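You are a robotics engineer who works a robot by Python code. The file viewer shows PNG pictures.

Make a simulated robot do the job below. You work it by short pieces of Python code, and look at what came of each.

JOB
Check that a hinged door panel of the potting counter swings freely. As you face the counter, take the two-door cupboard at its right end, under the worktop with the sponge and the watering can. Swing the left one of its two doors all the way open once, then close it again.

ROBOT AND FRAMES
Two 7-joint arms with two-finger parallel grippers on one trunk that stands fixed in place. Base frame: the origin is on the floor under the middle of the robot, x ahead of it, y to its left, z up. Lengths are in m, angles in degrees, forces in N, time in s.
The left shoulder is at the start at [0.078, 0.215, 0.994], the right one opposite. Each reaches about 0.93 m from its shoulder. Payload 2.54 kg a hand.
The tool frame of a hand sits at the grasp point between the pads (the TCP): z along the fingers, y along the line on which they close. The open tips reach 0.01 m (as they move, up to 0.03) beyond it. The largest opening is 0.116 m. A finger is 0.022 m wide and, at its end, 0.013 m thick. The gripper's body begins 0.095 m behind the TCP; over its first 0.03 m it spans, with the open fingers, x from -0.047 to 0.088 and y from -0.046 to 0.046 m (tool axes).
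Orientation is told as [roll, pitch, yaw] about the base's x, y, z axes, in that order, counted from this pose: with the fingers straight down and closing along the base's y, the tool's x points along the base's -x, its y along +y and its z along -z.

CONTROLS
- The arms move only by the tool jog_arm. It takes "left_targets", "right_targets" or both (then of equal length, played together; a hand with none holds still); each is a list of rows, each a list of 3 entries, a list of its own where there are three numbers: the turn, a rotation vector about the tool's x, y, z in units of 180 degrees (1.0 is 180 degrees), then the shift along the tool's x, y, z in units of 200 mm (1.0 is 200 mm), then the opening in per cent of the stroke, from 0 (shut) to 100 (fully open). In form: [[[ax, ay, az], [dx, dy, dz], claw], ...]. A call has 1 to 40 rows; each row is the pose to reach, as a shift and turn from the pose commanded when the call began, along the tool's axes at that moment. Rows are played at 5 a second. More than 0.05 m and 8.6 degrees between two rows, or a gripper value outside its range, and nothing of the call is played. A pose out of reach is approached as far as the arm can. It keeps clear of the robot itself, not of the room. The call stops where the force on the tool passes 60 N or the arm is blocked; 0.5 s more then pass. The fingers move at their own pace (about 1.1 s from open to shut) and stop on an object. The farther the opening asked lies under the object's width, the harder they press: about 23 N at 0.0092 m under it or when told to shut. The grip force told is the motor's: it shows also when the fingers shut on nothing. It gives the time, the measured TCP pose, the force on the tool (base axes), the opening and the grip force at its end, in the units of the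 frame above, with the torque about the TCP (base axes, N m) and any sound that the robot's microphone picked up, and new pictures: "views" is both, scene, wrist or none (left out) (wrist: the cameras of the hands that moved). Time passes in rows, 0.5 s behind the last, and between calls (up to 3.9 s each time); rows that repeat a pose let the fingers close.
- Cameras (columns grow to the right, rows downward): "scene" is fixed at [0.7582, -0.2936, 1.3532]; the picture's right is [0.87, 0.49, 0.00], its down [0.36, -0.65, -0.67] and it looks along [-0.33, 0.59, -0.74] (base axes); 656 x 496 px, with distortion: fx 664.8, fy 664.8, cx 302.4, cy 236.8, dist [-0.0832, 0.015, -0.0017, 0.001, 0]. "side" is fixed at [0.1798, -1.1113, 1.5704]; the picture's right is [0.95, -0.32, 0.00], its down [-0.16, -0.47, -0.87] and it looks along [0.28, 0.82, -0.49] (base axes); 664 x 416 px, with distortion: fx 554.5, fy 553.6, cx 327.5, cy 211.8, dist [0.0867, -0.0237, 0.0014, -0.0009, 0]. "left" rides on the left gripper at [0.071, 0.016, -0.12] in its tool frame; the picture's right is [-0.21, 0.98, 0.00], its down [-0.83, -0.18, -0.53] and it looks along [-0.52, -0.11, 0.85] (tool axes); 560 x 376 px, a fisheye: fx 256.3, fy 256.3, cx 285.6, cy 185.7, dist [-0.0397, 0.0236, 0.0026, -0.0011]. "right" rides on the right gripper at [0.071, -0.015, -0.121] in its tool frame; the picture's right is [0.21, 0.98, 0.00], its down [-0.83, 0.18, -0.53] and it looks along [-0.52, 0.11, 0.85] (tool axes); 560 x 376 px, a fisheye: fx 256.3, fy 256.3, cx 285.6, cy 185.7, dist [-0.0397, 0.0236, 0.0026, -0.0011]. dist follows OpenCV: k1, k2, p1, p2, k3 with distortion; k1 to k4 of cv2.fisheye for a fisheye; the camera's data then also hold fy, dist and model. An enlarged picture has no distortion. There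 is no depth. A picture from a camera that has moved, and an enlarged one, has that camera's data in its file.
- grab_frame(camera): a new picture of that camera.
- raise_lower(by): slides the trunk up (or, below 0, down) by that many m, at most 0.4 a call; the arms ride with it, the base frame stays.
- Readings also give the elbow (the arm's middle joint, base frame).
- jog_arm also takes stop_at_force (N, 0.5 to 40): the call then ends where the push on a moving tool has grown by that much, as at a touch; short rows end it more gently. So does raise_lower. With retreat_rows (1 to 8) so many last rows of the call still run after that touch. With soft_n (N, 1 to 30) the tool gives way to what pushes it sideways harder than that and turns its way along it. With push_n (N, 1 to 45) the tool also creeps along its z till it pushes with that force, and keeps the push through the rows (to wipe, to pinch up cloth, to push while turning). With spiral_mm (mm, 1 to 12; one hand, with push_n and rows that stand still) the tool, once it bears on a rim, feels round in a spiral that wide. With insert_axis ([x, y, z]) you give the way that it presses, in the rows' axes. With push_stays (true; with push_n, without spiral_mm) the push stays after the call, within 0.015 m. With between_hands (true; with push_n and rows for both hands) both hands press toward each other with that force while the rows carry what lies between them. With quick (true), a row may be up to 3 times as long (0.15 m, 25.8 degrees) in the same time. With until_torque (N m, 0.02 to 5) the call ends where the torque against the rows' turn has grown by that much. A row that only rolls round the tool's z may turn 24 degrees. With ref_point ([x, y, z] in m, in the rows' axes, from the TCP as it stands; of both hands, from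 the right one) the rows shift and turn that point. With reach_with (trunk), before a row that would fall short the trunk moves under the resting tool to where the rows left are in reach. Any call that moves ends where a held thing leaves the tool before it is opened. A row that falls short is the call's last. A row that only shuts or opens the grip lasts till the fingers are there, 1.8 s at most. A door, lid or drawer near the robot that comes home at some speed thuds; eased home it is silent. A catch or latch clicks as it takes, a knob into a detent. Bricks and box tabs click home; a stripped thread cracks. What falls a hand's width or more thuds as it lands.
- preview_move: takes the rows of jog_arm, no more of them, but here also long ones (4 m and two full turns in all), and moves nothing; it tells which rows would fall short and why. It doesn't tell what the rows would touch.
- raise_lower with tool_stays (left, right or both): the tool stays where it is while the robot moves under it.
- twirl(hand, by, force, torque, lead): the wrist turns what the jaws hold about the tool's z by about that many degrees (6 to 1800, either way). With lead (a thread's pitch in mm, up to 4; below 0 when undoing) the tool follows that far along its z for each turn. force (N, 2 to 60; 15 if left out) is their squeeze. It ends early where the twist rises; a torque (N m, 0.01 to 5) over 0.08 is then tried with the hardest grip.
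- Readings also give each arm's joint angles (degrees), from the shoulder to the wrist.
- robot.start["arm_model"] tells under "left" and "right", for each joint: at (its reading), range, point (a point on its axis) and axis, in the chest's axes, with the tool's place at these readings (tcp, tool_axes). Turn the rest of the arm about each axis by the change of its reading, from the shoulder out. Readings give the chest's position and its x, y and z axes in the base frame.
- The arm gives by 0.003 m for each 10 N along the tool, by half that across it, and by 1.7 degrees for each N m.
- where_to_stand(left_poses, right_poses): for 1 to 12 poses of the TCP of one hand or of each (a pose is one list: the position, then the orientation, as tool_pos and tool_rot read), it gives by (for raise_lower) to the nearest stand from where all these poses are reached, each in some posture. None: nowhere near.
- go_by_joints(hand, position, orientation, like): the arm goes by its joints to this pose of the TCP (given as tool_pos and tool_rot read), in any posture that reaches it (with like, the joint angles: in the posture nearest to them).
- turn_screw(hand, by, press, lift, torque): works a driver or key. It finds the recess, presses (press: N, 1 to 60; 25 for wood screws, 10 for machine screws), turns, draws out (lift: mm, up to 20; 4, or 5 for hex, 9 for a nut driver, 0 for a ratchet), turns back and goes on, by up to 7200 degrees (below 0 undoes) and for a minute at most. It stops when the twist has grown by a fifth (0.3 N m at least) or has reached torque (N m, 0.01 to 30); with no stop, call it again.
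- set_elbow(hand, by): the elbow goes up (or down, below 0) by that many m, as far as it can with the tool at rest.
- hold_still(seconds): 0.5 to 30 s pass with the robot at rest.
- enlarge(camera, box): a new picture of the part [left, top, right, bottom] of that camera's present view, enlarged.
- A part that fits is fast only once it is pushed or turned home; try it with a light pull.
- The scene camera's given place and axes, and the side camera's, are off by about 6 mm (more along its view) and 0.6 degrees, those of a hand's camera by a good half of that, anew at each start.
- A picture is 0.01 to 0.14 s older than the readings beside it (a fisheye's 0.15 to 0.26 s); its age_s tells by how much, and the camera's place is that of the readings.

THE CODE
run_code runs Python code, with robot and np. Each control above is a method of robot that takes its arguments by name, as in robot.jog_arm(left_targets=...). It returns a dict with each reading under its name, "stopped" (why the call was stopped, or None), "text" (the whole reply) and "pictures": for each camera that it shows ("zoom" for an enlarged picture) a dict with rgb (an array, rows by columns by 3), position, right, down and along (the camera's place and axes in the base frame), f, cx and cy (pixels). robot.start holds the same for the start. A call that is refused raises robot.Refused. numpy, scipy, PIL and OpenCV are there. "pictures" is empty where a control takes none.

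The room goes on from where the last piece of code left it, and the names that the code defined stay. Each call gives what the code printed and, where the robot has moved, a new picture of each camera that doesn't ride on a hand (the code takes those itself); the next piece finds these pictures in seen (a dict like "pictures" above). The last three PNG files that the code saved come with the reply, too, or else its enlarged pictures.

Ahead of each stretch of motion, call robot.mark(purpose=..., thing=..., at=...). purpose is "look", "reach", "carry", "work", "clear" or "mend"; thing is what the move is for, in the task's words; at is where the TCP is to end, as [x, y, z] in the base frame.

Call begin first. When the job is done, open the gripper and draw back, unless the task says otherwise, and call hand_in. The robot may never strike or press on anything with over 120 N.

Request:
begin()

```text
The code runs in /workdir/runs/start0.
time: 0.0
left_tool_pos: [0.4004, 0.2674, 0.912]
left_tool_rot: [0.0, 0.0, 0.1]
left_force: [0.2, -0.4, -0.9]
left_ft_torque: [0.01, 0.0, 0.0]
left_opening: 0.116
left_grip_force: 0.0
left_joint angles: [-19.5, 122.2, 36.2, 123.7, 122.2, -83.7, 47.5]
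left_elbow: [0.1581, 0.5045, 1.1755]
right_tool_pos: [0.4858, -0.1549, 0.8776]
right_tool_rot: [0.0, 0.0, 0.0]
right_force: [-0.7, -0.4, -0.2]
right_ft_torque: [0.01, -0.01, 0.03]
right_opening: 0.116
right_grip_force: 0.0
right_joint angles: [87.7, 42.8, -67.0, 109.7, -84.2, 110.8, -112.5]
right_elbow: [0.347, -0.4388, 0.9923]
trunk travel left (down, up): [-0.231, 0.058]
chest position: [0.0474, -0.0009, 0.9936]
chest axes: [[1.0, 0.0, 0.0], [0.0, 1.0, 0.0], [0.0, 0.0, 1.0]]
at 0 s; pictures: scene, side
```

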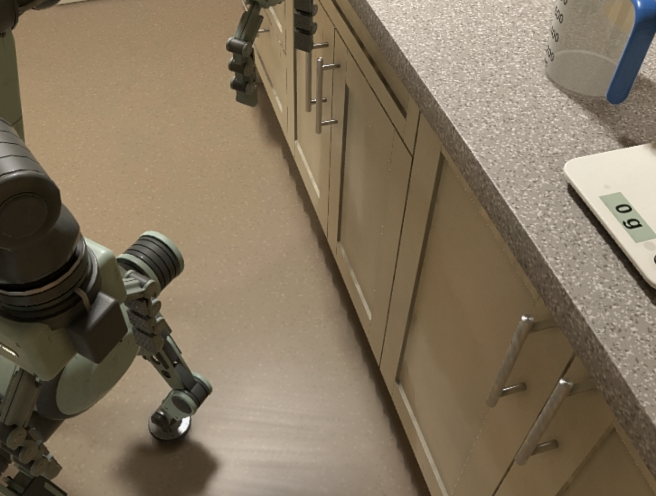

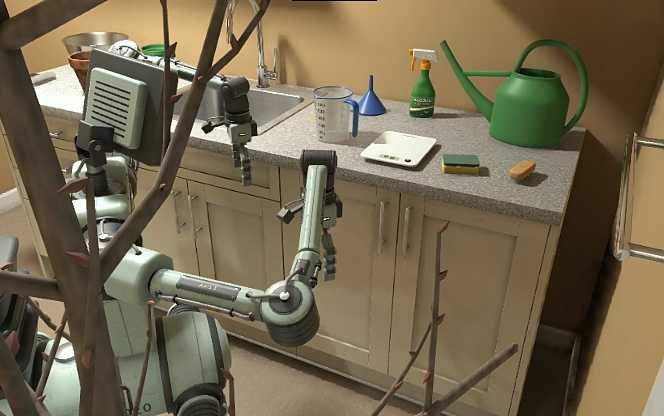

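```python
from PIL import Image
import json
print(robot.start.keys())
print(robot.start['arm_model'])
P={}
for c in ['scene','side','left','right']:
    r=robot.grab_frame(camera=c)
    P[c]=r['pictures'][c]
    print(c,{k:v for k,v in P[c].items() if k!='rgb'})
for c in ['left','right','side']:
    im=Image.fromarray(P[c]['rgb']); im.resize((im.width*2,im.height*2),Image.LANCZOS).save(c+'.png')
```

```text
dict_keys(['stopped', 'text', 'time', 'left_tool_pos', 'left_tool_rot', 'left_force', 'left_ft_torque', 'left_opening', 'left_grip_force', 'left_joint angles', 'left_elbow', 'right_tool_pos', 'right_tool_rot', 'right_force', 'right_ft_torque', 'right_opening', 'right_grip_force', 'right_joint angles', 'right_elbow', 'trunk travel left (down, up)', 'chest position', 'chest axes', 'pictures', 'arm_model'])
{'left': {'at': [-19.51, 122.17, 36.23, 123.68, 122.18, -83.66, 47.46], 'range': [[-66.0, 170.0], [-23.0, 147.0], [-147.0, 147.0], [2.0, 144.0], [-164.0, 164.0], [-115.0, 115.0], [-172.0, 172.0]], 'point': [[0.03, 0.1506, 0.0], [0.03, 0.215, 0.0], [0.0487, 0.3039, 0.0527], [0.1108, 0.505, 0.1797], [0.1973, 0.436, 0.1783], [0.3529, 0.2669, 0.1529], [0.3529, 0.2669, 0.0979]], 'axis': [[0.0, -1.0, 0.0], [0.9426, 0.0, -0.334], [-0.1778, -0.8465, -0.5018], [0.3291, 0.4294, -0.841], [-0.6731, 0.7313, 0.11], [-0.7358, -0.6772, -0.0005], [-0.0007, 0.0, 1.0]], 'slides': [False, False, False, False, False, False, False], 'tcp': [0.3531, 0.2669, -0.0821], 'tool_axes': [[-1.0, -0.0014, -0.0007], [-0.0014, 1.0, 0.0], [0.0007, 0.0, -1.0]]}, 'right': {'at': [87.66, 42.84, -66.97, 109.67, -84.19, 110.78, -112.45], 'range': [[-66.0, 170.0], [-23.0, 147.0], [-147.0, 147.0], [2.0, 144.0], [-164.0, 164.0], [-115.0, 115.0], [-172.0, 172.0]], 'point': [[0.03, -0.1506, 0.0], [0.03, -0.215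, 0.0], [0.1069, -0.2864, -0.0031], [0.2993, -0.4395, -0.0032], [0.3562, -0.3537, 0.0373], [0.4388, -0.1539, 0.1191], [0.4388, -0.1539, 0.0641]], 'axis': [[0.0, -1.0, 0.0], [-0.0408, 0.0, -0.9992], [0.7326, -0.6799, -0.0299], [-0.2283, -0.2869, 0.9304], [0.3572, 0.8643, 0.3541], [-0.9242, 0.382, -0.0002], [-0.0001, -0.0007, -1.0]], 'slides': [False, False, False, False, False, False, False], 'tcp': [0.4388, -0.154, -0.1159], 'tool_axes': [[-1.0, 0.0, 0.0001], [0.0, 1.0, -0.0007], [-0.0001, -0.0007, -1.0]]}}
scene {'position': array([ 0.7582, -0.2936,  1.3532]), 'right': array([0.8727, 0.4883, 0.    ]), 'down': array([ 0.3611, -0.6453, -0.6732]), 'along': array([-0.3287,  0.5875, -0.7394]), 'f': 664.8, 'cx': 302.4, 'cy': 236.8, 'fy': 664.8, 'dist': array([-0.0832,  0.015 , -0.0017,  0.001 ,  0.    ]), 'model': 'radial', 'age_s': 0.112}
side {'position': array([ 0.1798, -1.1113,  1.5704]), 'right': array([ 0.9465, -0.3227,  0.    ]), 'down': array([-0.1597, -0.4684, -0.869 ]), 'along': array([ 0.2804,  0.8225, -0.4948]), 'f': 554.5, 'cx': 327.5, 'cy': 211.8, 'fy': 553.6, 'dist': array([ 0.0867, -0.0237,  0.0014, -0.0009,  0.    ]), 'model': 'radial', 'age_s': 0.099}
left {'position': array([0.3302, 0.2824, 1.0325]), 'right': array([2.131e-01, 9.770e-01, 6.000e-04]), 'down': array([ 0.8256, -0.1805,  0.5346]), 'along': array([ 0.5224, -0.1133, -0.8452]), 'f': 256.3, 'cx': 285.6, 'cy': 185.7, 'fy': 256.3, 'dist': array([-0.0397,  0.0236,  0.0026, -0.0011]), 'model': 'fisheye', 'age_s': 0.193}
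right {'position': array([ 0.4161, -0.169 ,  0.9991]), 'right': array([-2.147e-01,  9.767e-01, -8.000e-04]), 'down': array([0.8254, 0.1818, 0.5345]), 'along': array([ 0.5222,  0.1141, -0.8452]), 'f': 256.3, 'cx': 285.6, 'cy': 185.7, 'fy': 256.3, 'dist': array([-0.0397,  0.0236,  0.0026, -0.0011]), 'model': 'fisheye', 'age_s': 0.201}
at 0 s; pictures: left.png, right.png, side.png
```

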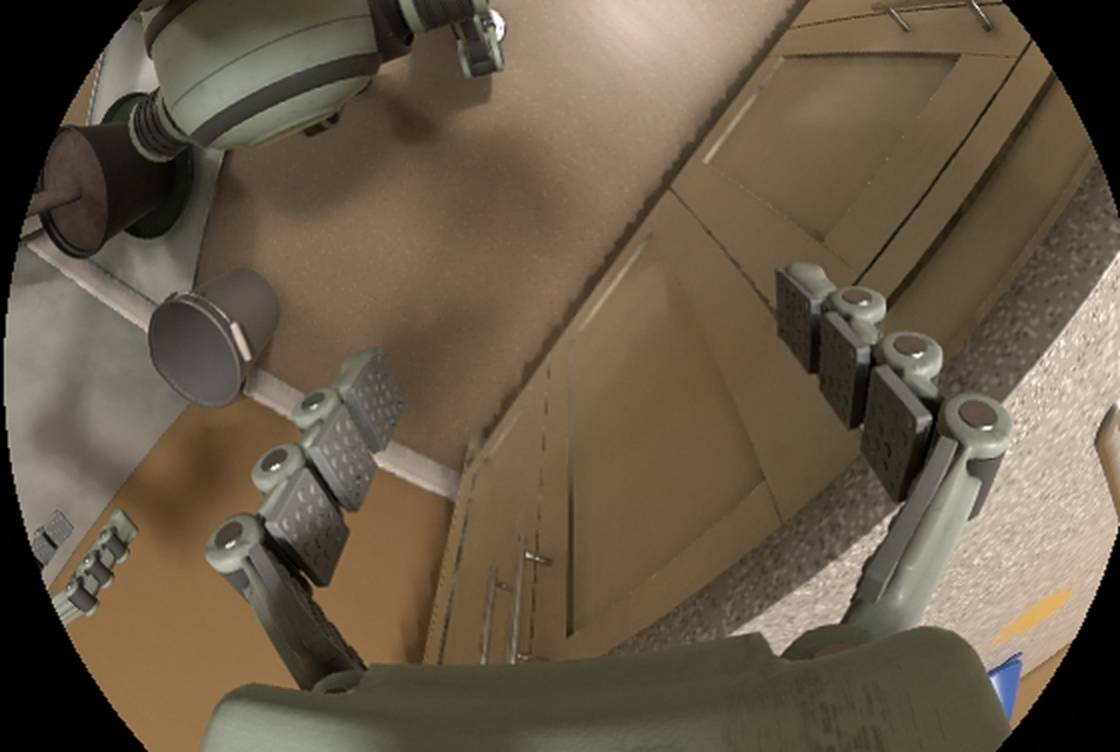

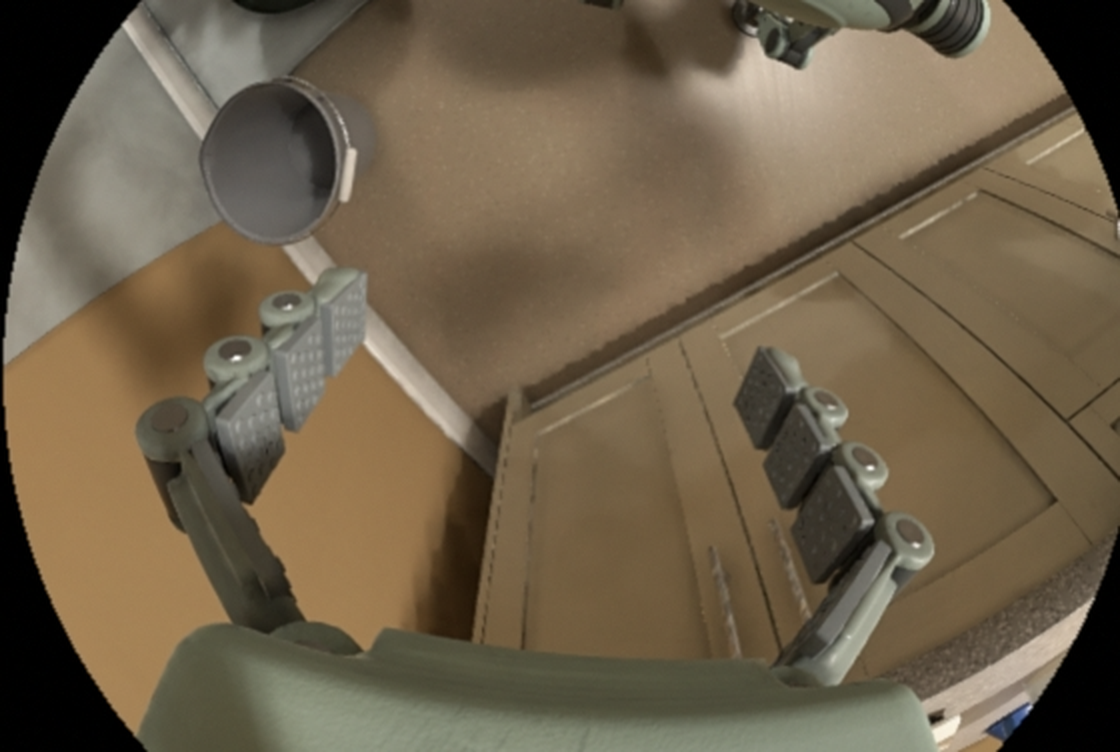

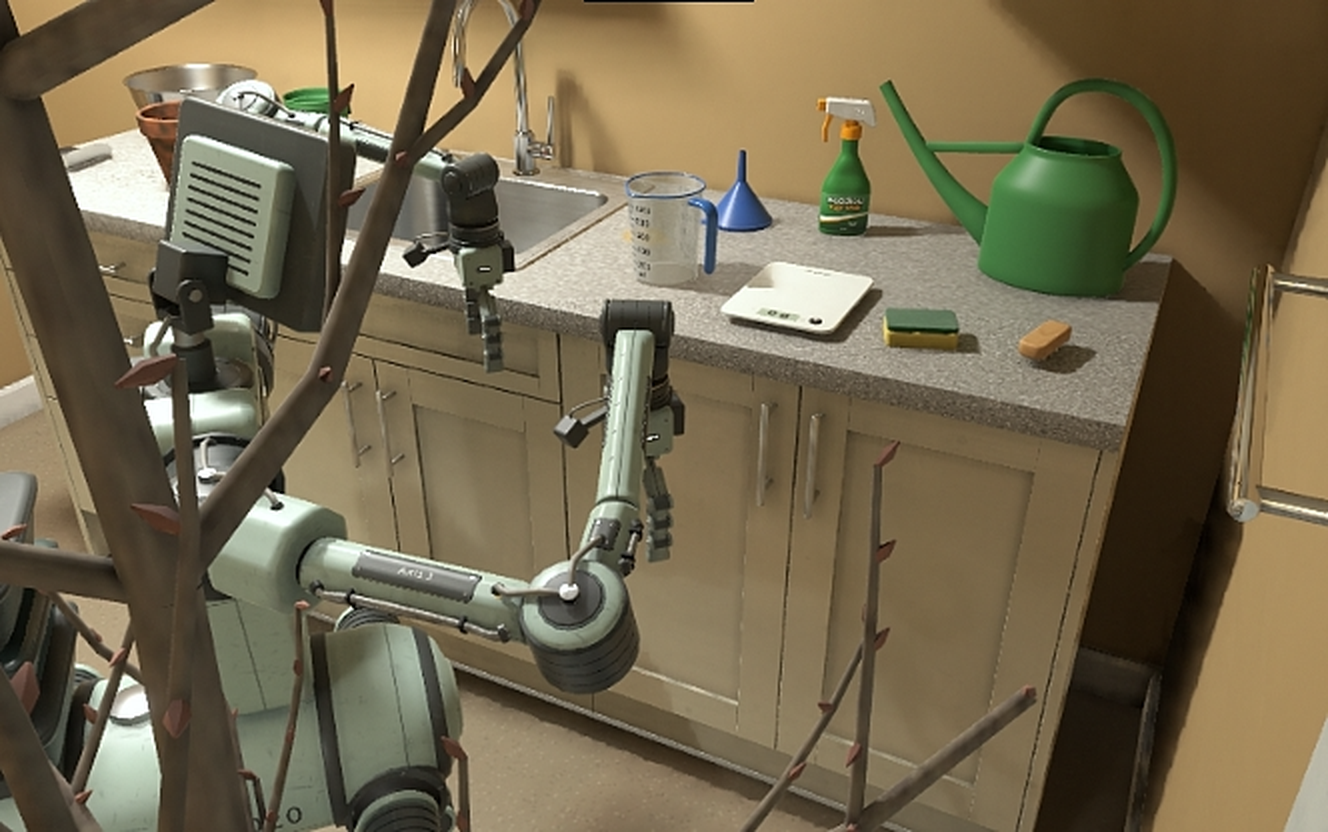

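```python
import cv2
Z={}
def zoom(cam,box,name):
    r=robot.enlarge(camera=cam,box=box); p=r['pictures']['zoom']; Z[name]=p
    Image.fromarray(p['rgb']).save(name+'.png'); print(name,p['rgb'].shape,{k:v for k,v in p.items() if k!='rgb'})
    return p
zoom('scene',[440,290,640,490],'zs')
zoom('side',[345,180,445,280],'zd')
Image.fromarray(P['scene']['rgb']).resize((1312,992),Image.LANCZOS).save('scene.png')
```

```text
zs (502, 656, 3) {'position': array([ 0.7582, -0.2936,  1.3532]), 'right': array([0.8727, 0.4883, 0.    ]), 'down': array([ 0.3611, -0.6453, -0.6732]), 'along': array([-0.3287,  0.5875, -0.7394]), 'f': 1595.2, 'cx': -232.4, 'cy': -128.3, 'age_s': 0.112}
zd (415, 664, 3) {'position': array([ 0.1798, -1.1113,  1.5704]), 'right': array([ 0.9465, -0.3227,  0.    ]), 'down': array([-0.1597, -0.4684, -0.869 ]), 'along': array([ 0.2804,  0.8225, -0.4948]), 'f': 2298.8, 'cx': 52.8, 'cy': 132.1, 'age_s': 0.099}
at 0 s; pictures: zs.png, zd.png, scene.png
```

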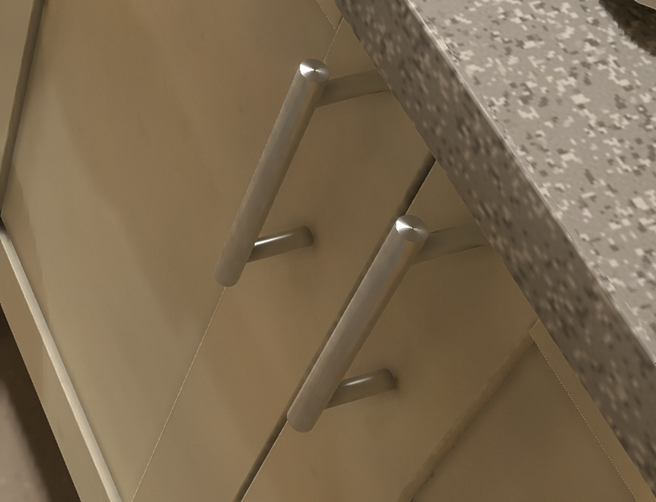

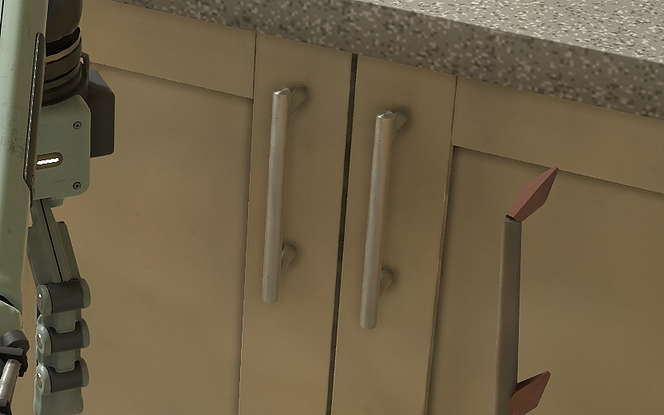

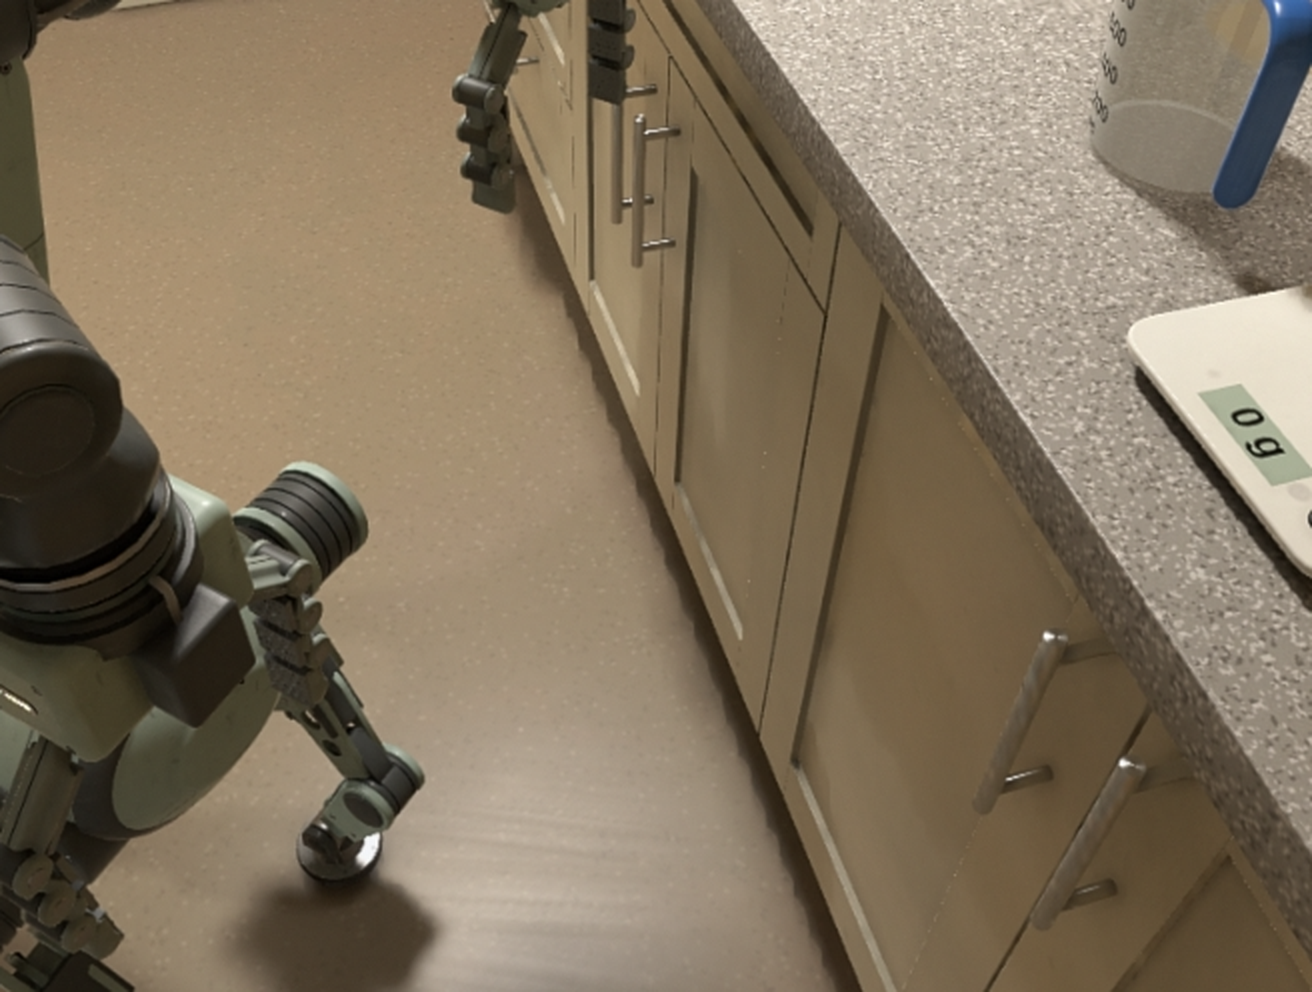

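```python
np.set_printoptions(precision=4,suppress=True)
def ray(p,u,v):
    K=np.array([[p['f'],0,p['cx']],[0,p.get('fy',p['f']),p['cy']],[0,0,1]],float)
    pt=np.array([[[u,v]]],float)
    if p.get('model')=='fisheye': x,y=cv2.fisheye.undistortPoints(pt,K,np.array(p['dist'],float))[0,0]
    elif p.get('model')=='radial': x,y=cv2.undistortPoints(pt,K,np.array(p['dist'],float))[0,0]
    else: x,y=(u-p['cx'])/p['f'],(v-p['cy'])/p['f']
    d=x*np.array(p['right'])+y*np.array(p['down'])+np.array(p['along'])
    return np.array(p['position']),d/np.linalg.norm(d)
def tri(*obs):
    A=np.zeros((3,3));b=np.zeros(3);rs=[ray(*o) for o in obs]
    for o,d in rs:
        M=np.eye(3)-np.outer(d,d);A+=M;b+=M@o
    X=np.linalg.solve(A,b)
    return X,[round(float(np.linalg.norm(np.cross(X-o,d))),4) for o,d in rs]
def proj(p,X):
    X=np.atleast_2d(X)-p['position']; C=np.stack([X@p['right'],X@p['down'],X@p['along']],1)
    K=np.array([[p['f'],0,p['cx']],[0,p.get('fy',p['f']),p['cy']],[0,0,1]],float)
    if p.get('model')=='fisheye':
        r=np.hypot(C[:,0],C[:,1]);th=np.arctan2(r,C[:,2]);k=p['dist']
        td=th*(1+k[0]*th**2+k[1]*th**4+k[2]*th**6+k[3]*th**8)
        return np.stack([K[0,0]*td*C[:,0]/r+K[0,2],K[1,1]*td*C[:,1]/r+K[1,2]],1)
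    d=np.array(p['dist'],float) if p.get('model')=='radial' else np.zeros(5)
    return cv2.projectPoints(C,np.zeros(3),np.zeros(3),K,d)[0][:,0]
def hit(obs,p0,n):
    o,d=ray(*obs); return o+d*((np.array(p0)-o)@n)/(d@n)
S=P['scene'];D=P['side'];L=P['left'];Rr=P['right']
print('Ltop',tri((Z['zs'],314,70),(Z['zd'],281.5,91)))
print('Lbot',tri((Z['zs'],227,277),(Z['zd'],270,299)))
print('Rtop',tri((Z['zs'],411,228),(Z['zd'],385,114)))
print('Rbot',tri((Z['zs'],301,421),(Z['zd'],367,324)))
print('Lpost',tri((Z['zs'],307,236),(Z['zd'],290,252)))
print('Rpost',tri((Z['zs'],387,379),(Z['zd'],385.5,277)))
h=lambda u:(u-0.5)/2
print('T junction',tri((S,h(825),h(315)),(D,h(560),h(402)),(L,h(857),h(282)),(Rr,h(1069),h(420))))
print('hinge bottom',tri((S,h(760),h(738)),(D,h(594),h(708)),(L,h(670),h(188)),(Rr,h(853),h(241))))
print('mid bottom',tri((D,h(775),h(758)),(Rr,h(680),h(339))))
print('Lbot hands',tri((Z['zs'],227,277),(Z['zd'],270,299),(L,h(522),h(538)),(Rr,h(774),h(522))))
print('sink handle top',tri((S,h(640),h(119)),(D,h(379),h(392))))
```

```text
Ltop (array([0.7693, 0.1404, 0.8211]), [0.0021, 0.0021])
Lbot (array([0.7703, 0.1411, 0.6497]), [0.0014, 0.0014])
Rtop (array([0.8216, 0.0878, 0.8212]), [0.0018, 0.0018])
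Rbot (array([0.8221, 0.0882, 0.6505]), [0.0009, 0.0009])
Lpost (array([0.7971, 0.1695, 0.6674]), [0.0019, 0.0019])
Rpost (array([0.8491, 0.1174, 0.6664]), [0.0012, 0.0012])
T junction (array([0.5337, 0.4775, 0.6846]), [0.0126, 0.0199, 0.0229, 0.0121])
hinge bottom (array([0.5518, 0.4271, 0.0907]), [0.026, 0.0406, 0.0059, 0.0198])
mid bottom (array([0.8325, 0.1436, 0.1136]), [0.0073, 0.0073])
Lbot hands (array([0.7674, 0.1316, 0.6595]), [0.0043, 0.0033, 0.0025, 0.0009])
sink handle top (array([0.2748, 0.635 , 0.6785]), [0.0032, 0.0032])
at 0 s; pictures: none, as the robot has not moved
```

```python
n0=np.array([-1,-1,0])/2**.5; u0=np.array([1,-1,0])/2**.5; p0=np.array([0.7971,0.1695,0.6674])
for nm,o in [('T S',(S,h(825),h(315))),('T D',(D,h(560),h(402))),('T L',(L,h(857),h(282))),('T R',(Rr,h(1069),h(420))),
 ('B S',(S,h(760),h(738))),('B D',(D,h(594),h(708))),('B L',(L,h(670),h(188))),('B R',(Rr,h(853),h(241))),
 ('M D',(D,h(775),h(758))),('M R',(Rr,h(680),h(339))),('M zs',(Z['zs'],432,157)),('M zs',(Z['zs'],240,497)),('M zd',(Z['zd'],354,56)),('M zd',(Z['zd'],329,412)),('right edge',(D,h(1100),h(455)))]:
    X=hit(o,p0,n0);print(nm,X,round(X@u0,4))
print(tri((S,h(825),h(315)),(L,h(857),h(282)),(Rr,h(1069),h(420))))
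print(tri((S,h(760),h(738)),(L,h(670),h(188)),(Rr,h(853),h(241))))
zoom('side',[230,140,430,400],'zd2')
zoom('scene',[340,80,500,400],'zs2')
zoom('left',[200,60,460,340],'zl2')
```

```text
T S [0.5379 0.4287 0.7153] 0.0772
T D [0.5412 0.4254 0.7169] 0.0819
T L [0.4979 0.4687 0.7081] 0.0207
T R [0.5342 0.4324 0.7139] 0.0719
B S [0.5432 0.4234 0.1387] 0.0847
B D [0.5718 0.3948 0.0745] 0.1251
B L [0.5485 0.4181 0.1166] 0.0922
B R [0.5393 0.4273 0.1214] 0.0792
M D [0.8251 0.1415 0.1122] 0.4834
M R [0.8296 0.137  0.1367] 0.4897
M zs [0.8226 0.144  0.7961] 0.4798
M zs [0.8232 0.1434 0.4382] 0.4807
M zd [0.8249 0.1417 0.8366] 0.4831
M zd [0.8255 0.1411 0.5353] 0.484
right edge [ 1.1068 -0.1402  0.8319] 0.8817
(array([0.5274, 0.4819, 0.68  ]), [0.0096, 0.0145, 0.0195])
(array([0.5411, 0.4166, 0.1417]), [0.0053, 0.0026, 0.0051])
zd2 (415, 664, 3) {'position': array([ 0.1798, -1.1113,  1.5704]), 'right': array([ 0.9465, -0.3227,  0.    ]), 'down': array([-0.1597, -0.4684, -0.869 ]), 'along': array([ 0.2804,  0.8225, -0.4948]), 'f': 890.8, 'cx': 327.9, 'cy': 115.3, 'age_s': 0.099}
zs2 (502, 656, 3) {'position': array([ 0.7582, -0.2936,  1.3532]), 'right': array([0.8727, 0.4883, 0.    ]), 'down': array([ 0.3611, -0.6453, -0.6732]), 'along': array([-0.3287,  0.5875, -0.7394]), 'f': 1029.8, 'cx': 143.9, 'cy': 245.2, 'age_s': 0.112}
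zl2 (560, 560, 3) {'position': array([0.3302, 0.2824, 1.0325]), 'right': array([0.2131, 0.977 , 0.0006]), 'down': array([ 0.8256, -0.1805,  0.5346]), 'along': array([ 0.5224, -0.1133, -0.8452]), 'f': 362.7, 'cx': 174.2, 'cy': 242.2, 'age_s': 0.193}
at 0 s; pictures: zd2.png, zs2.png, zl2.png
```

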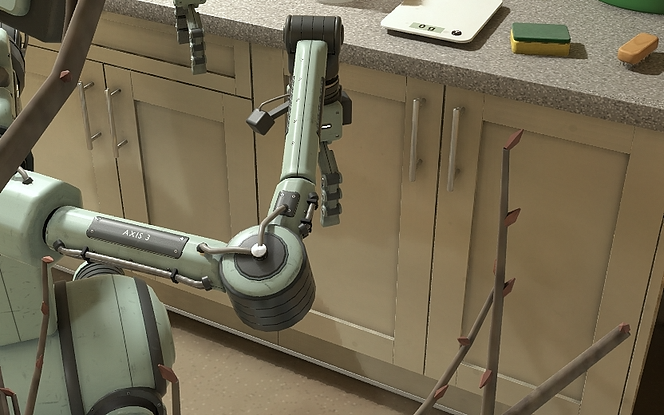

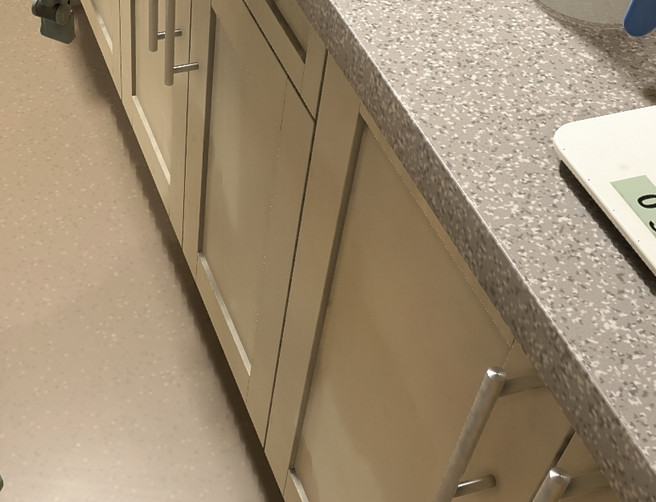

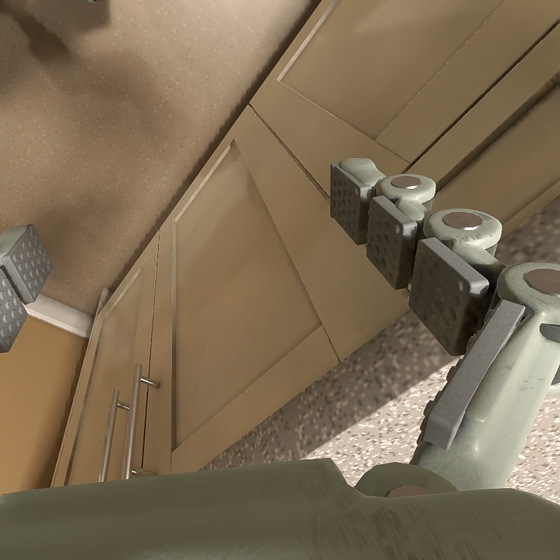

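```python
ez=np.array([0,0,1.])
print('foot',hit((S,170,427),[0,0,0.02],ez), hit((L,h(495),h(25)),[0,0,0.02],ez))
H0=np.array([0.5412,0.4254,0])
def rz(a):
    a=np.radians(a);return np.array([[np.cos(a),-np.sin(a),0],[np.sin(a),np.cos(a),0],[0,0,1]])
def door_pt(a,u,n,z,H=None):
    H=H0 if H is None else H
    return H+rz(-a)@(H0-H+u*u0+n*n0)+z*ez
for nm,p in [('scene',S),('left',L),('right',Rr)]:
    im=cv2.resize(p['rgb'],None,fx=2,fy=2,interpolation=cv2.INTER_CUBIC)
    for z,col in [(0.12,(255,0,0)),(0.4,(0,255,0)),(0.6,(0,0,255)),(0.86,(255,255,0))]:
        pts=proj(p,np.array([door_pt(a,0.4,0,z) for a in range(0,121,10)]))*2+.5
        cv2.polylines(im,[pts.astype(np.int32)],False,col,1)
        for q in pts: cv2.circle(im,tuple(int(x) for x in q),3,col,-1)
    Image.fromarray(im).save('o_'+nm+'.png')
```

```text
foot [0.1874 0.1375 0.02  ] [0.1735 0.1702 0.02  ]
at 0 s; pictures: o_scene.png, o_left.png, o_right.png
```

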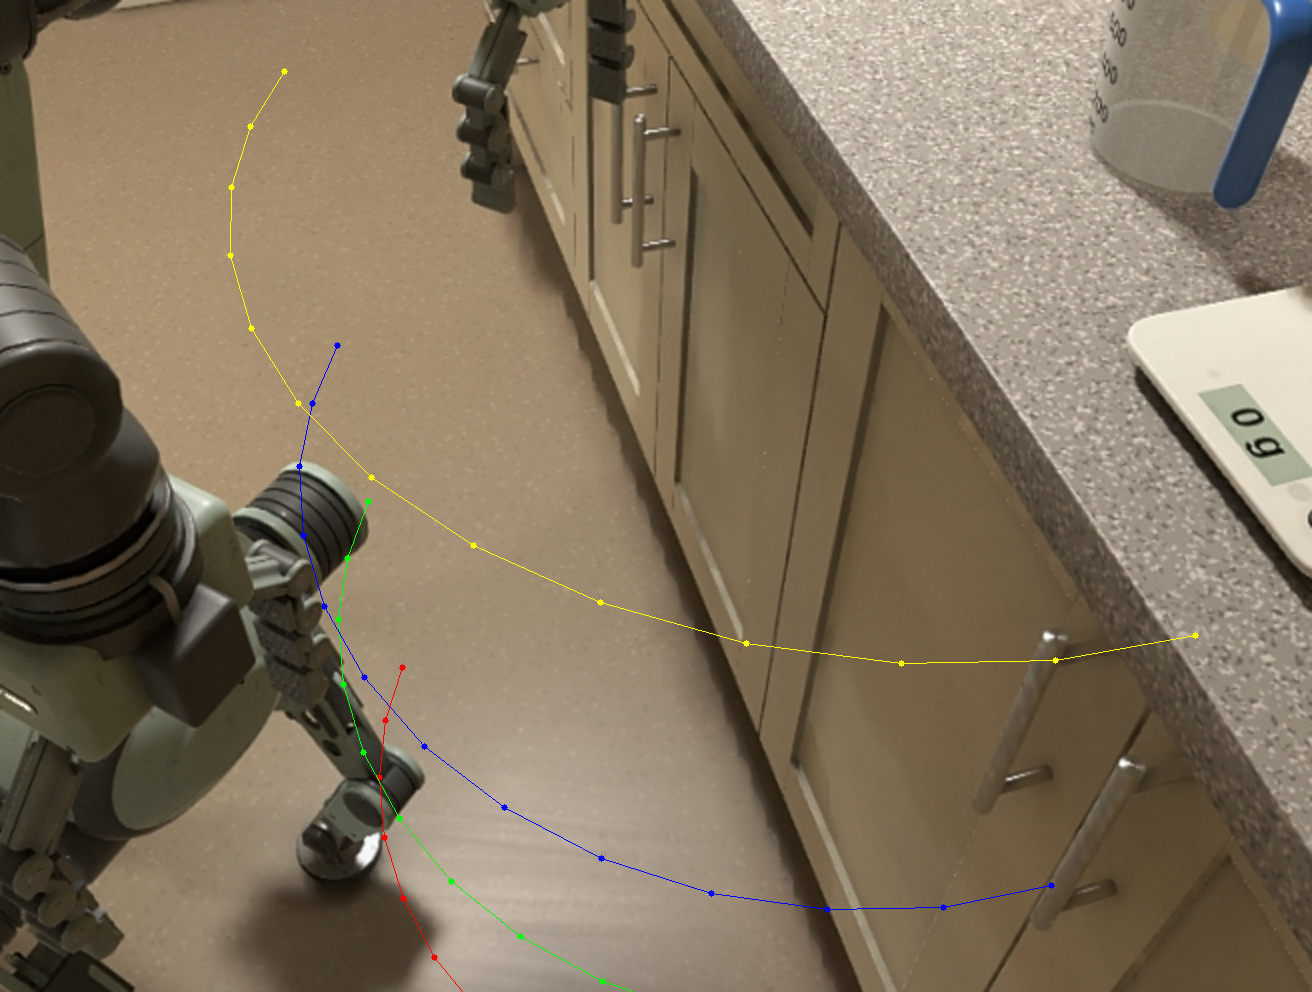

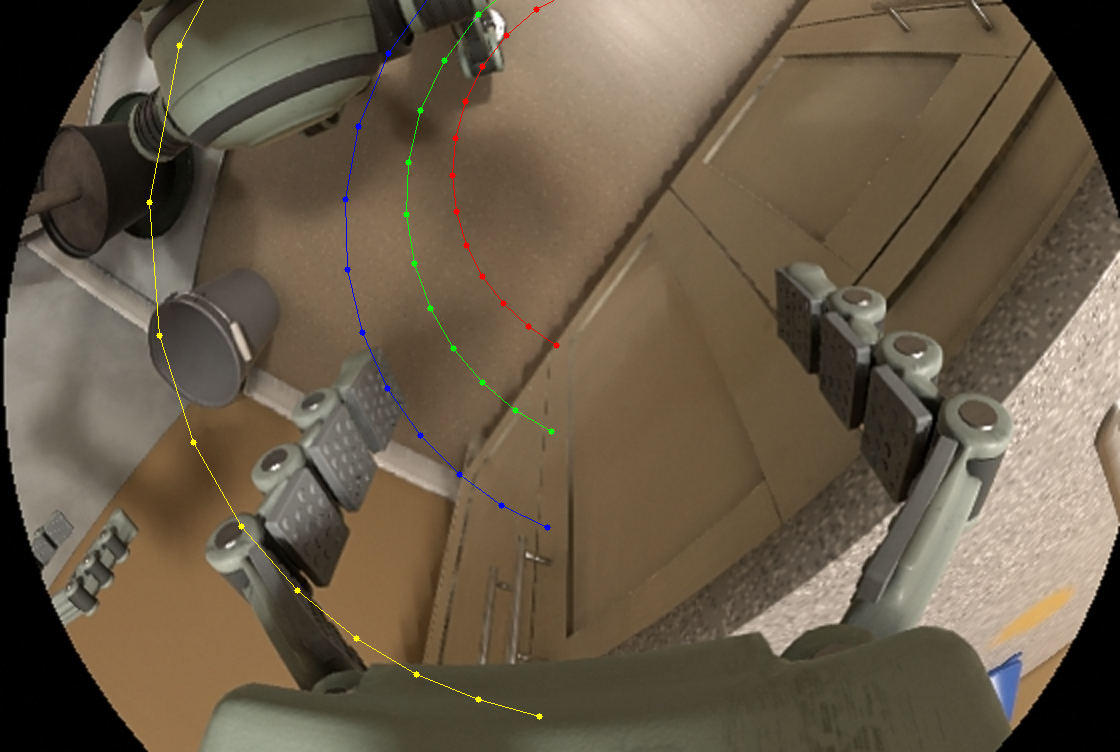

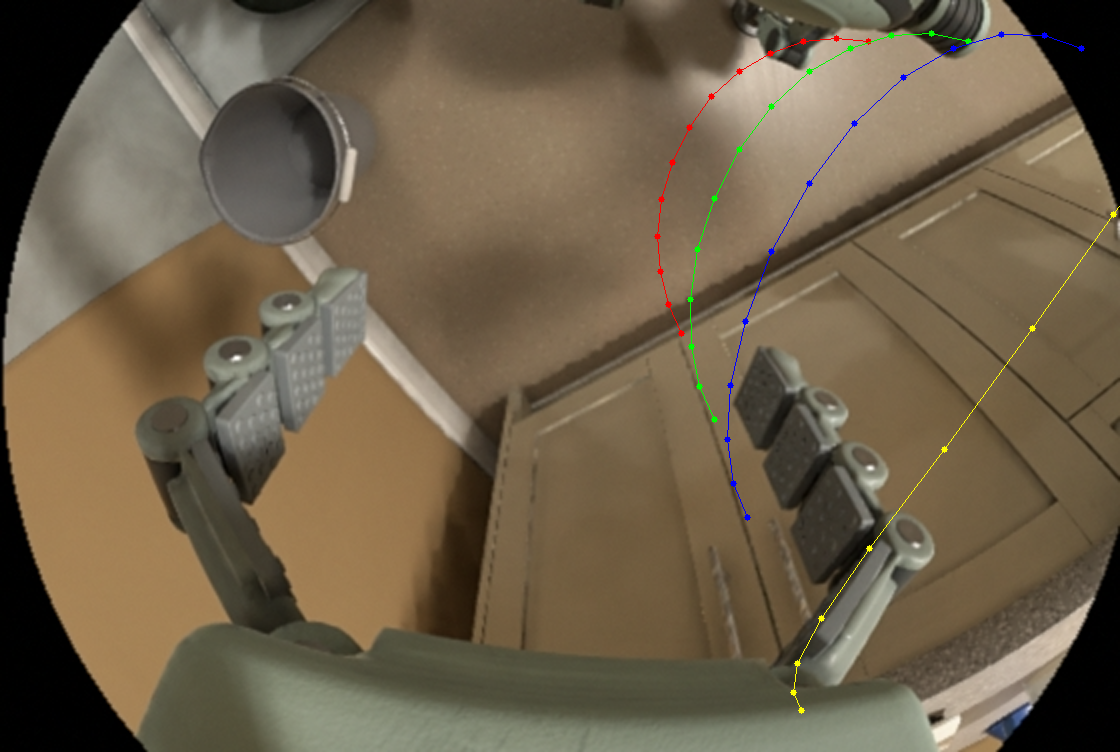

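```python
zoom('scene',[60,210,260,460],'a')
zoom('left',[160,0,290,80],'b')
zoom('right',[350,0,510,60],'c')
```

```text
a (502, 656, 3) {'position': array([ 0.7582, -0.2936,  1.3532]), 'right': array([0.8727, 0.4883, 0.    ]), 'down': array([ 0.3611, -0.6453, -0.6732]), 'along': array([-0.3287,  0.5875, -0.7394]), 'f': 1305.2, 'cx': 613.2, 'cy': 52.8, 'age_s': 0.112}
b (560, 560, 3) {'position': array([0.3302, 0.2824, 1.0325]), 'right': array([0.2131, 0.977 , 0.0006]), 'down': array([ 0.8256, -0.1805,  0.5346]), 'along': array([ 0.5224, -0.1133, -0.8452]), 'f': 787.3, 'cx': 543.0, 'cy': 854.7, 'age_s': 0.193}
c (560, 560, 3) {'position': array([ 0.4161, -0.169 ,  0.9991]), 'right': array([-0.2147,  0.9767, -0.0008]), 'down': array([0.8254, 0.1818, 0.5345]), 'along': array([ 0.5222,  0.1141, -0.8452]), 'f': 301.0, 'cx': -85.6, 'cy': 645.3, 'age_s': 0.201}
at 0 s; pictures: a.png, b.png, c.png
```

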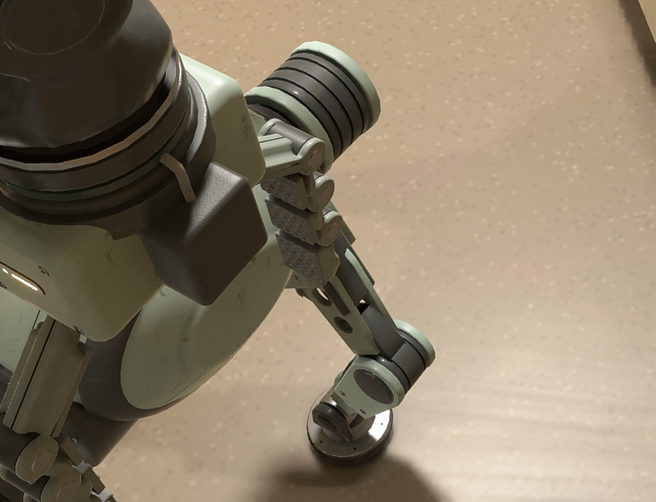

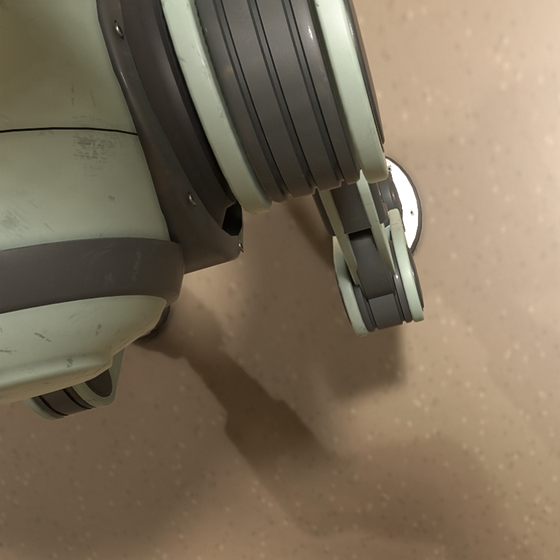

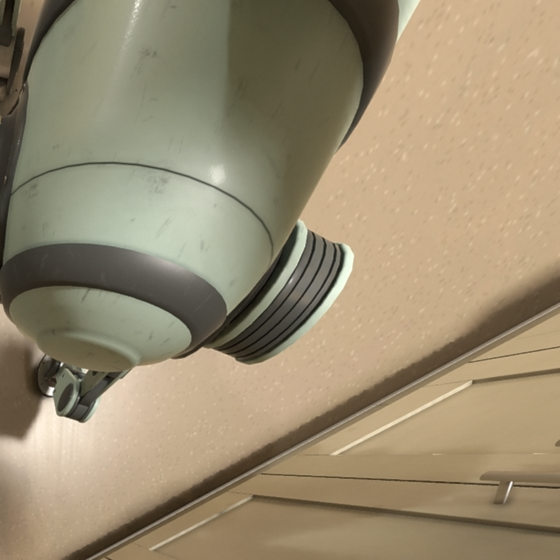

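```python
K,e=tri((Z['a'],393,365),(Z['b'],380,275),(Z['c'],77,395));print('knee',K,e,np.linalg.norm((K-H0)[:2]))
K2,e=tri((Z['a'],413,345),(Z['b'],408,268));print('knee outer',K2,e,np.linalg.norm((K2-H0)[:2]))
Hp,e=tri((Z['a'],312,108),(Z['b'],275,70),(Z['c'],285,295));print('hip',Hp,e,np.linalg.norm((Hp-H0)[:2]))
print('knee radius',55/787*np.dot(K-Z['b']['position'],Z['b']['along']), 27/1305*np.dot(K-Z['a']['position'],Z['a']['along']))
print('hip radius',52/1305*np.dot(Hp-Z['a']['position'],Z['a']['along']))
zoom('left',[60,0,330,120],'b2')
zoom('right',[240,0,480,80],'c2')
zoom('side',[0,130,260,416],'d2')
```

```text
knee [0.2401 0.157  0.1668] [0.0124, 0.0023, 0.0104] 0.4033789283733102
knee outer [0.2488 0.1868 0.1827] [0.0082, 0.0082] 0.37739169310723575
hip [0.195  0.1871 0.5256] [0.0077, 0.003, 0.0051] 0.42028493866149486
knee radius 0.04883942508478917 0.027150685937553973
hip radius 0.0430119196739112
b2 (560, 560, 3) {'position': array([0.3302, 0.2824, 1.0325]), 'right': array([0.2131, 0.977 , 0.0006]), 'down': array([ 0.8256, -0.1805,  0.5346]), 'along': array([ 0.5224, -0.1133, -0.8452]), 'f': 236.9, 'cx': 508.0, 'cy': 508.0, 'age_s': 0.193}
c2 (560, 560, 3) {'position': array([ 0.4161, -0.169 ,  0.9991]), 'right': array([-0.2147,  0.9767, -0.0008]), 'down': array([0.8254, 0.1818, 0.5345]), 'along': array([ 0.5222,  0.1141, -0.8452]), 'f': 367.8, 'cx': 82.6, 'cy': 589.9, 'age_s': 0.201}
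d2 (415, 664, 3) {'position': array([ 0.1798, -1.1113,  1.5704]), 'right': array([ 0.9465, -0.3227,  0.    ]), 'down': array([-0.1597, -0.4684, -0.869 ]), 'along': array([ 0.2804,  0.8225, -0.4948]), 'f': 811.9, 'cx': 491.6, 'cy': 119.5, 'age_s': 0.099}
at 0 s; pictures: b2.png, c2.png, d2.png
```

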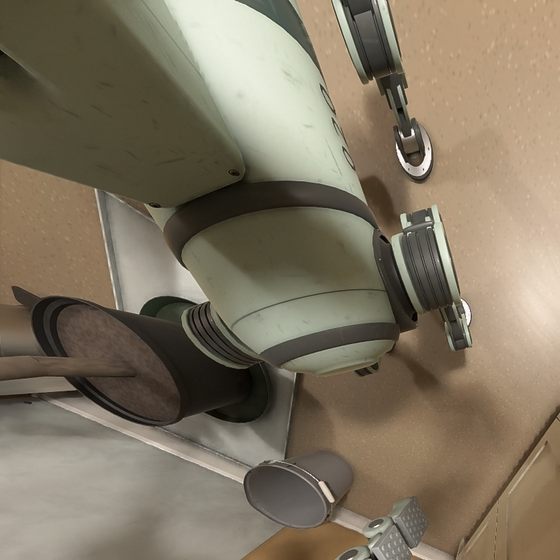

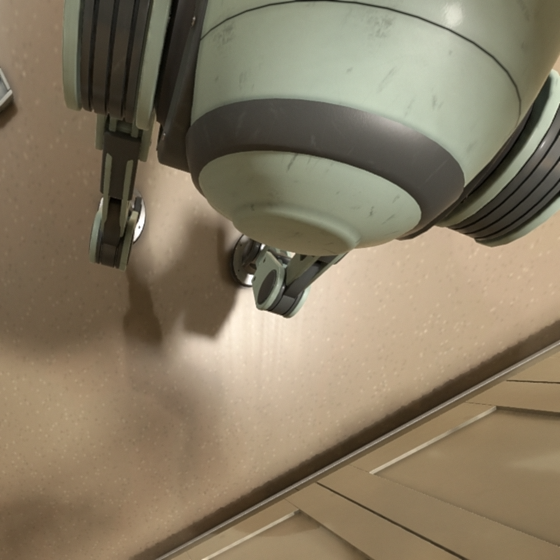

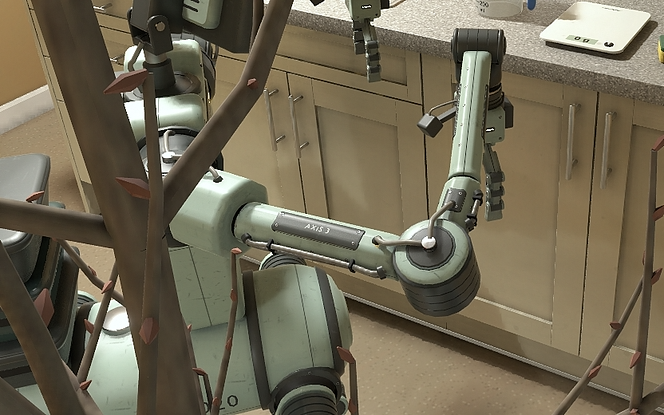

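```python
from scipy.spatial.transform import Rotation as Rot, Slerp
Rref=np.diag([-1.,1,-1])
def R_of(rpy): return Rot.from_euler('xyz',rpy,degrees=True).as_matrix()@Rref
def rpy_of(R): return Rot.from_matrix(R@Rref.T).as_euler('xyz',degrees=True)
def rows_from(p0,R0,poses):
    out=[]
    for p,R,g in poses:
        out.append([(Rot.from_matrix(R0.T@R).as_rotvec()/np.pi).tolist(),(R0.T@(p-p0)/0.2).tolist(),float(g)])
    return out
st=robot.start
pL=np.array(st['left_tool_pos']);RL=R_of(st['left_tool_rot'])
BAR=np.array([0.7695,0.1395,0])
def grip_pose(a,z,yoff,tilt,back=0,H=None,bar=None):
    H=H0 if H is None else H; bar=BAR if bar is None else bar
    R=R_of([0,-90+tilt,45+yoff-a]); p=H+rz(-a)@(bar-H)+z*ez-back*R[:,2]
    return p,R
for z,yoff,tilt in [(0.745,0,0),(0.745,-15,0),(0.745,-15,10),(0.72,-15,10),(0.745,-25,0)]:
    poses=[(*grip_pose(0,z,yoff,tilt,0.07),45),(*grip_pose(0,z,yoff,tilt),45)]+[(*grip_pose(a,z,yoff,tilt),0) for a in range(5,116,5)]
    r=robot.preview_move(left_targets=rows_from(pL,RL,poses))
    print(z,yoff,tilt,r['text'],'\n')
print(r.keys())
```

```text
0.745 0 0 left hand would fall short: row 1, 2, 3, 4, 5, 6, 7, 8, 9, 10, 11, 12, 13, 14, 15, 16, 17, 18, 19, 20, 21, 22, 23, 24, 25 (row 1: joint 1, 2 at its end (1 is at the shoulder); short by 0.192 m and 47.0 degrees; another posture of the arm reaches the last pose; with reach_with the robot looks for a place from which the rows are in reach) 

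0.745 -15 0 left hand would fall short: row 1, 2, 3, 4, 5, 6, 7, 8, 9, 10, 11, 12, 13, 14, 15, 16, 17, 18, 19, 20, 21, 22, 23, 24, 25 (row 1: joint 1, 2 at its end (1 is at the shoulder); short by 0.154 m and 37.0 degrees; another posture of the arm reaches the last pose; with reach_with the robot looks for a place from which the rows are in reach) 

0.745 -15 10 left hand would fall short: row 1, 2, 3, 4, 5, 6, 7, 8, 9, 10, 11, 12, 13, 14, 15, 16, 17, 18, 19, 20, 21, 22, 23, 24, 25 (row 1: joint 1, 2 at its end (1 is at the shoulder); short by 0.141 m and 31.0 degrees; another posture of the arm reaches the last pose; with reach_with the robot looks for a place from which the rows are in reach) 

0.72 -15 10 left hand would fall short: row 1, 2, 3, 4, 5, 6, 7, 8, 9, 10, 11, 12, 13, 14, 15, 16, 17, 18, 19, 20, 21, 22, 23, 24, 25 (row 1: joint 1, 2 at its end (1 is at the shoulder); short by 0.15 m and 32.0 degrees; another posture of the arm reaches the last pose; with reach_with the robot looks for a place from which the rows are in reach) 

0.745 -25 0 left hand would fall short: row 1, 2, 3, 4, 5, 6, 7, 8, 9, 10, 11, 12, 13, 14, 15, 16, 17, 18 (row 1: joint 1, 2 at its end (1 is at the shoulder); short by 0.126 m and 31.0 degrees; another posture of the arm reaches the last pose; with reach_with the robot looks for a place from which the rows are in reach) 

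dict_keys(['stopped', 'text', 'left hand would fall short', 'pictures'])
at 0 s; pictures: scene, side
```

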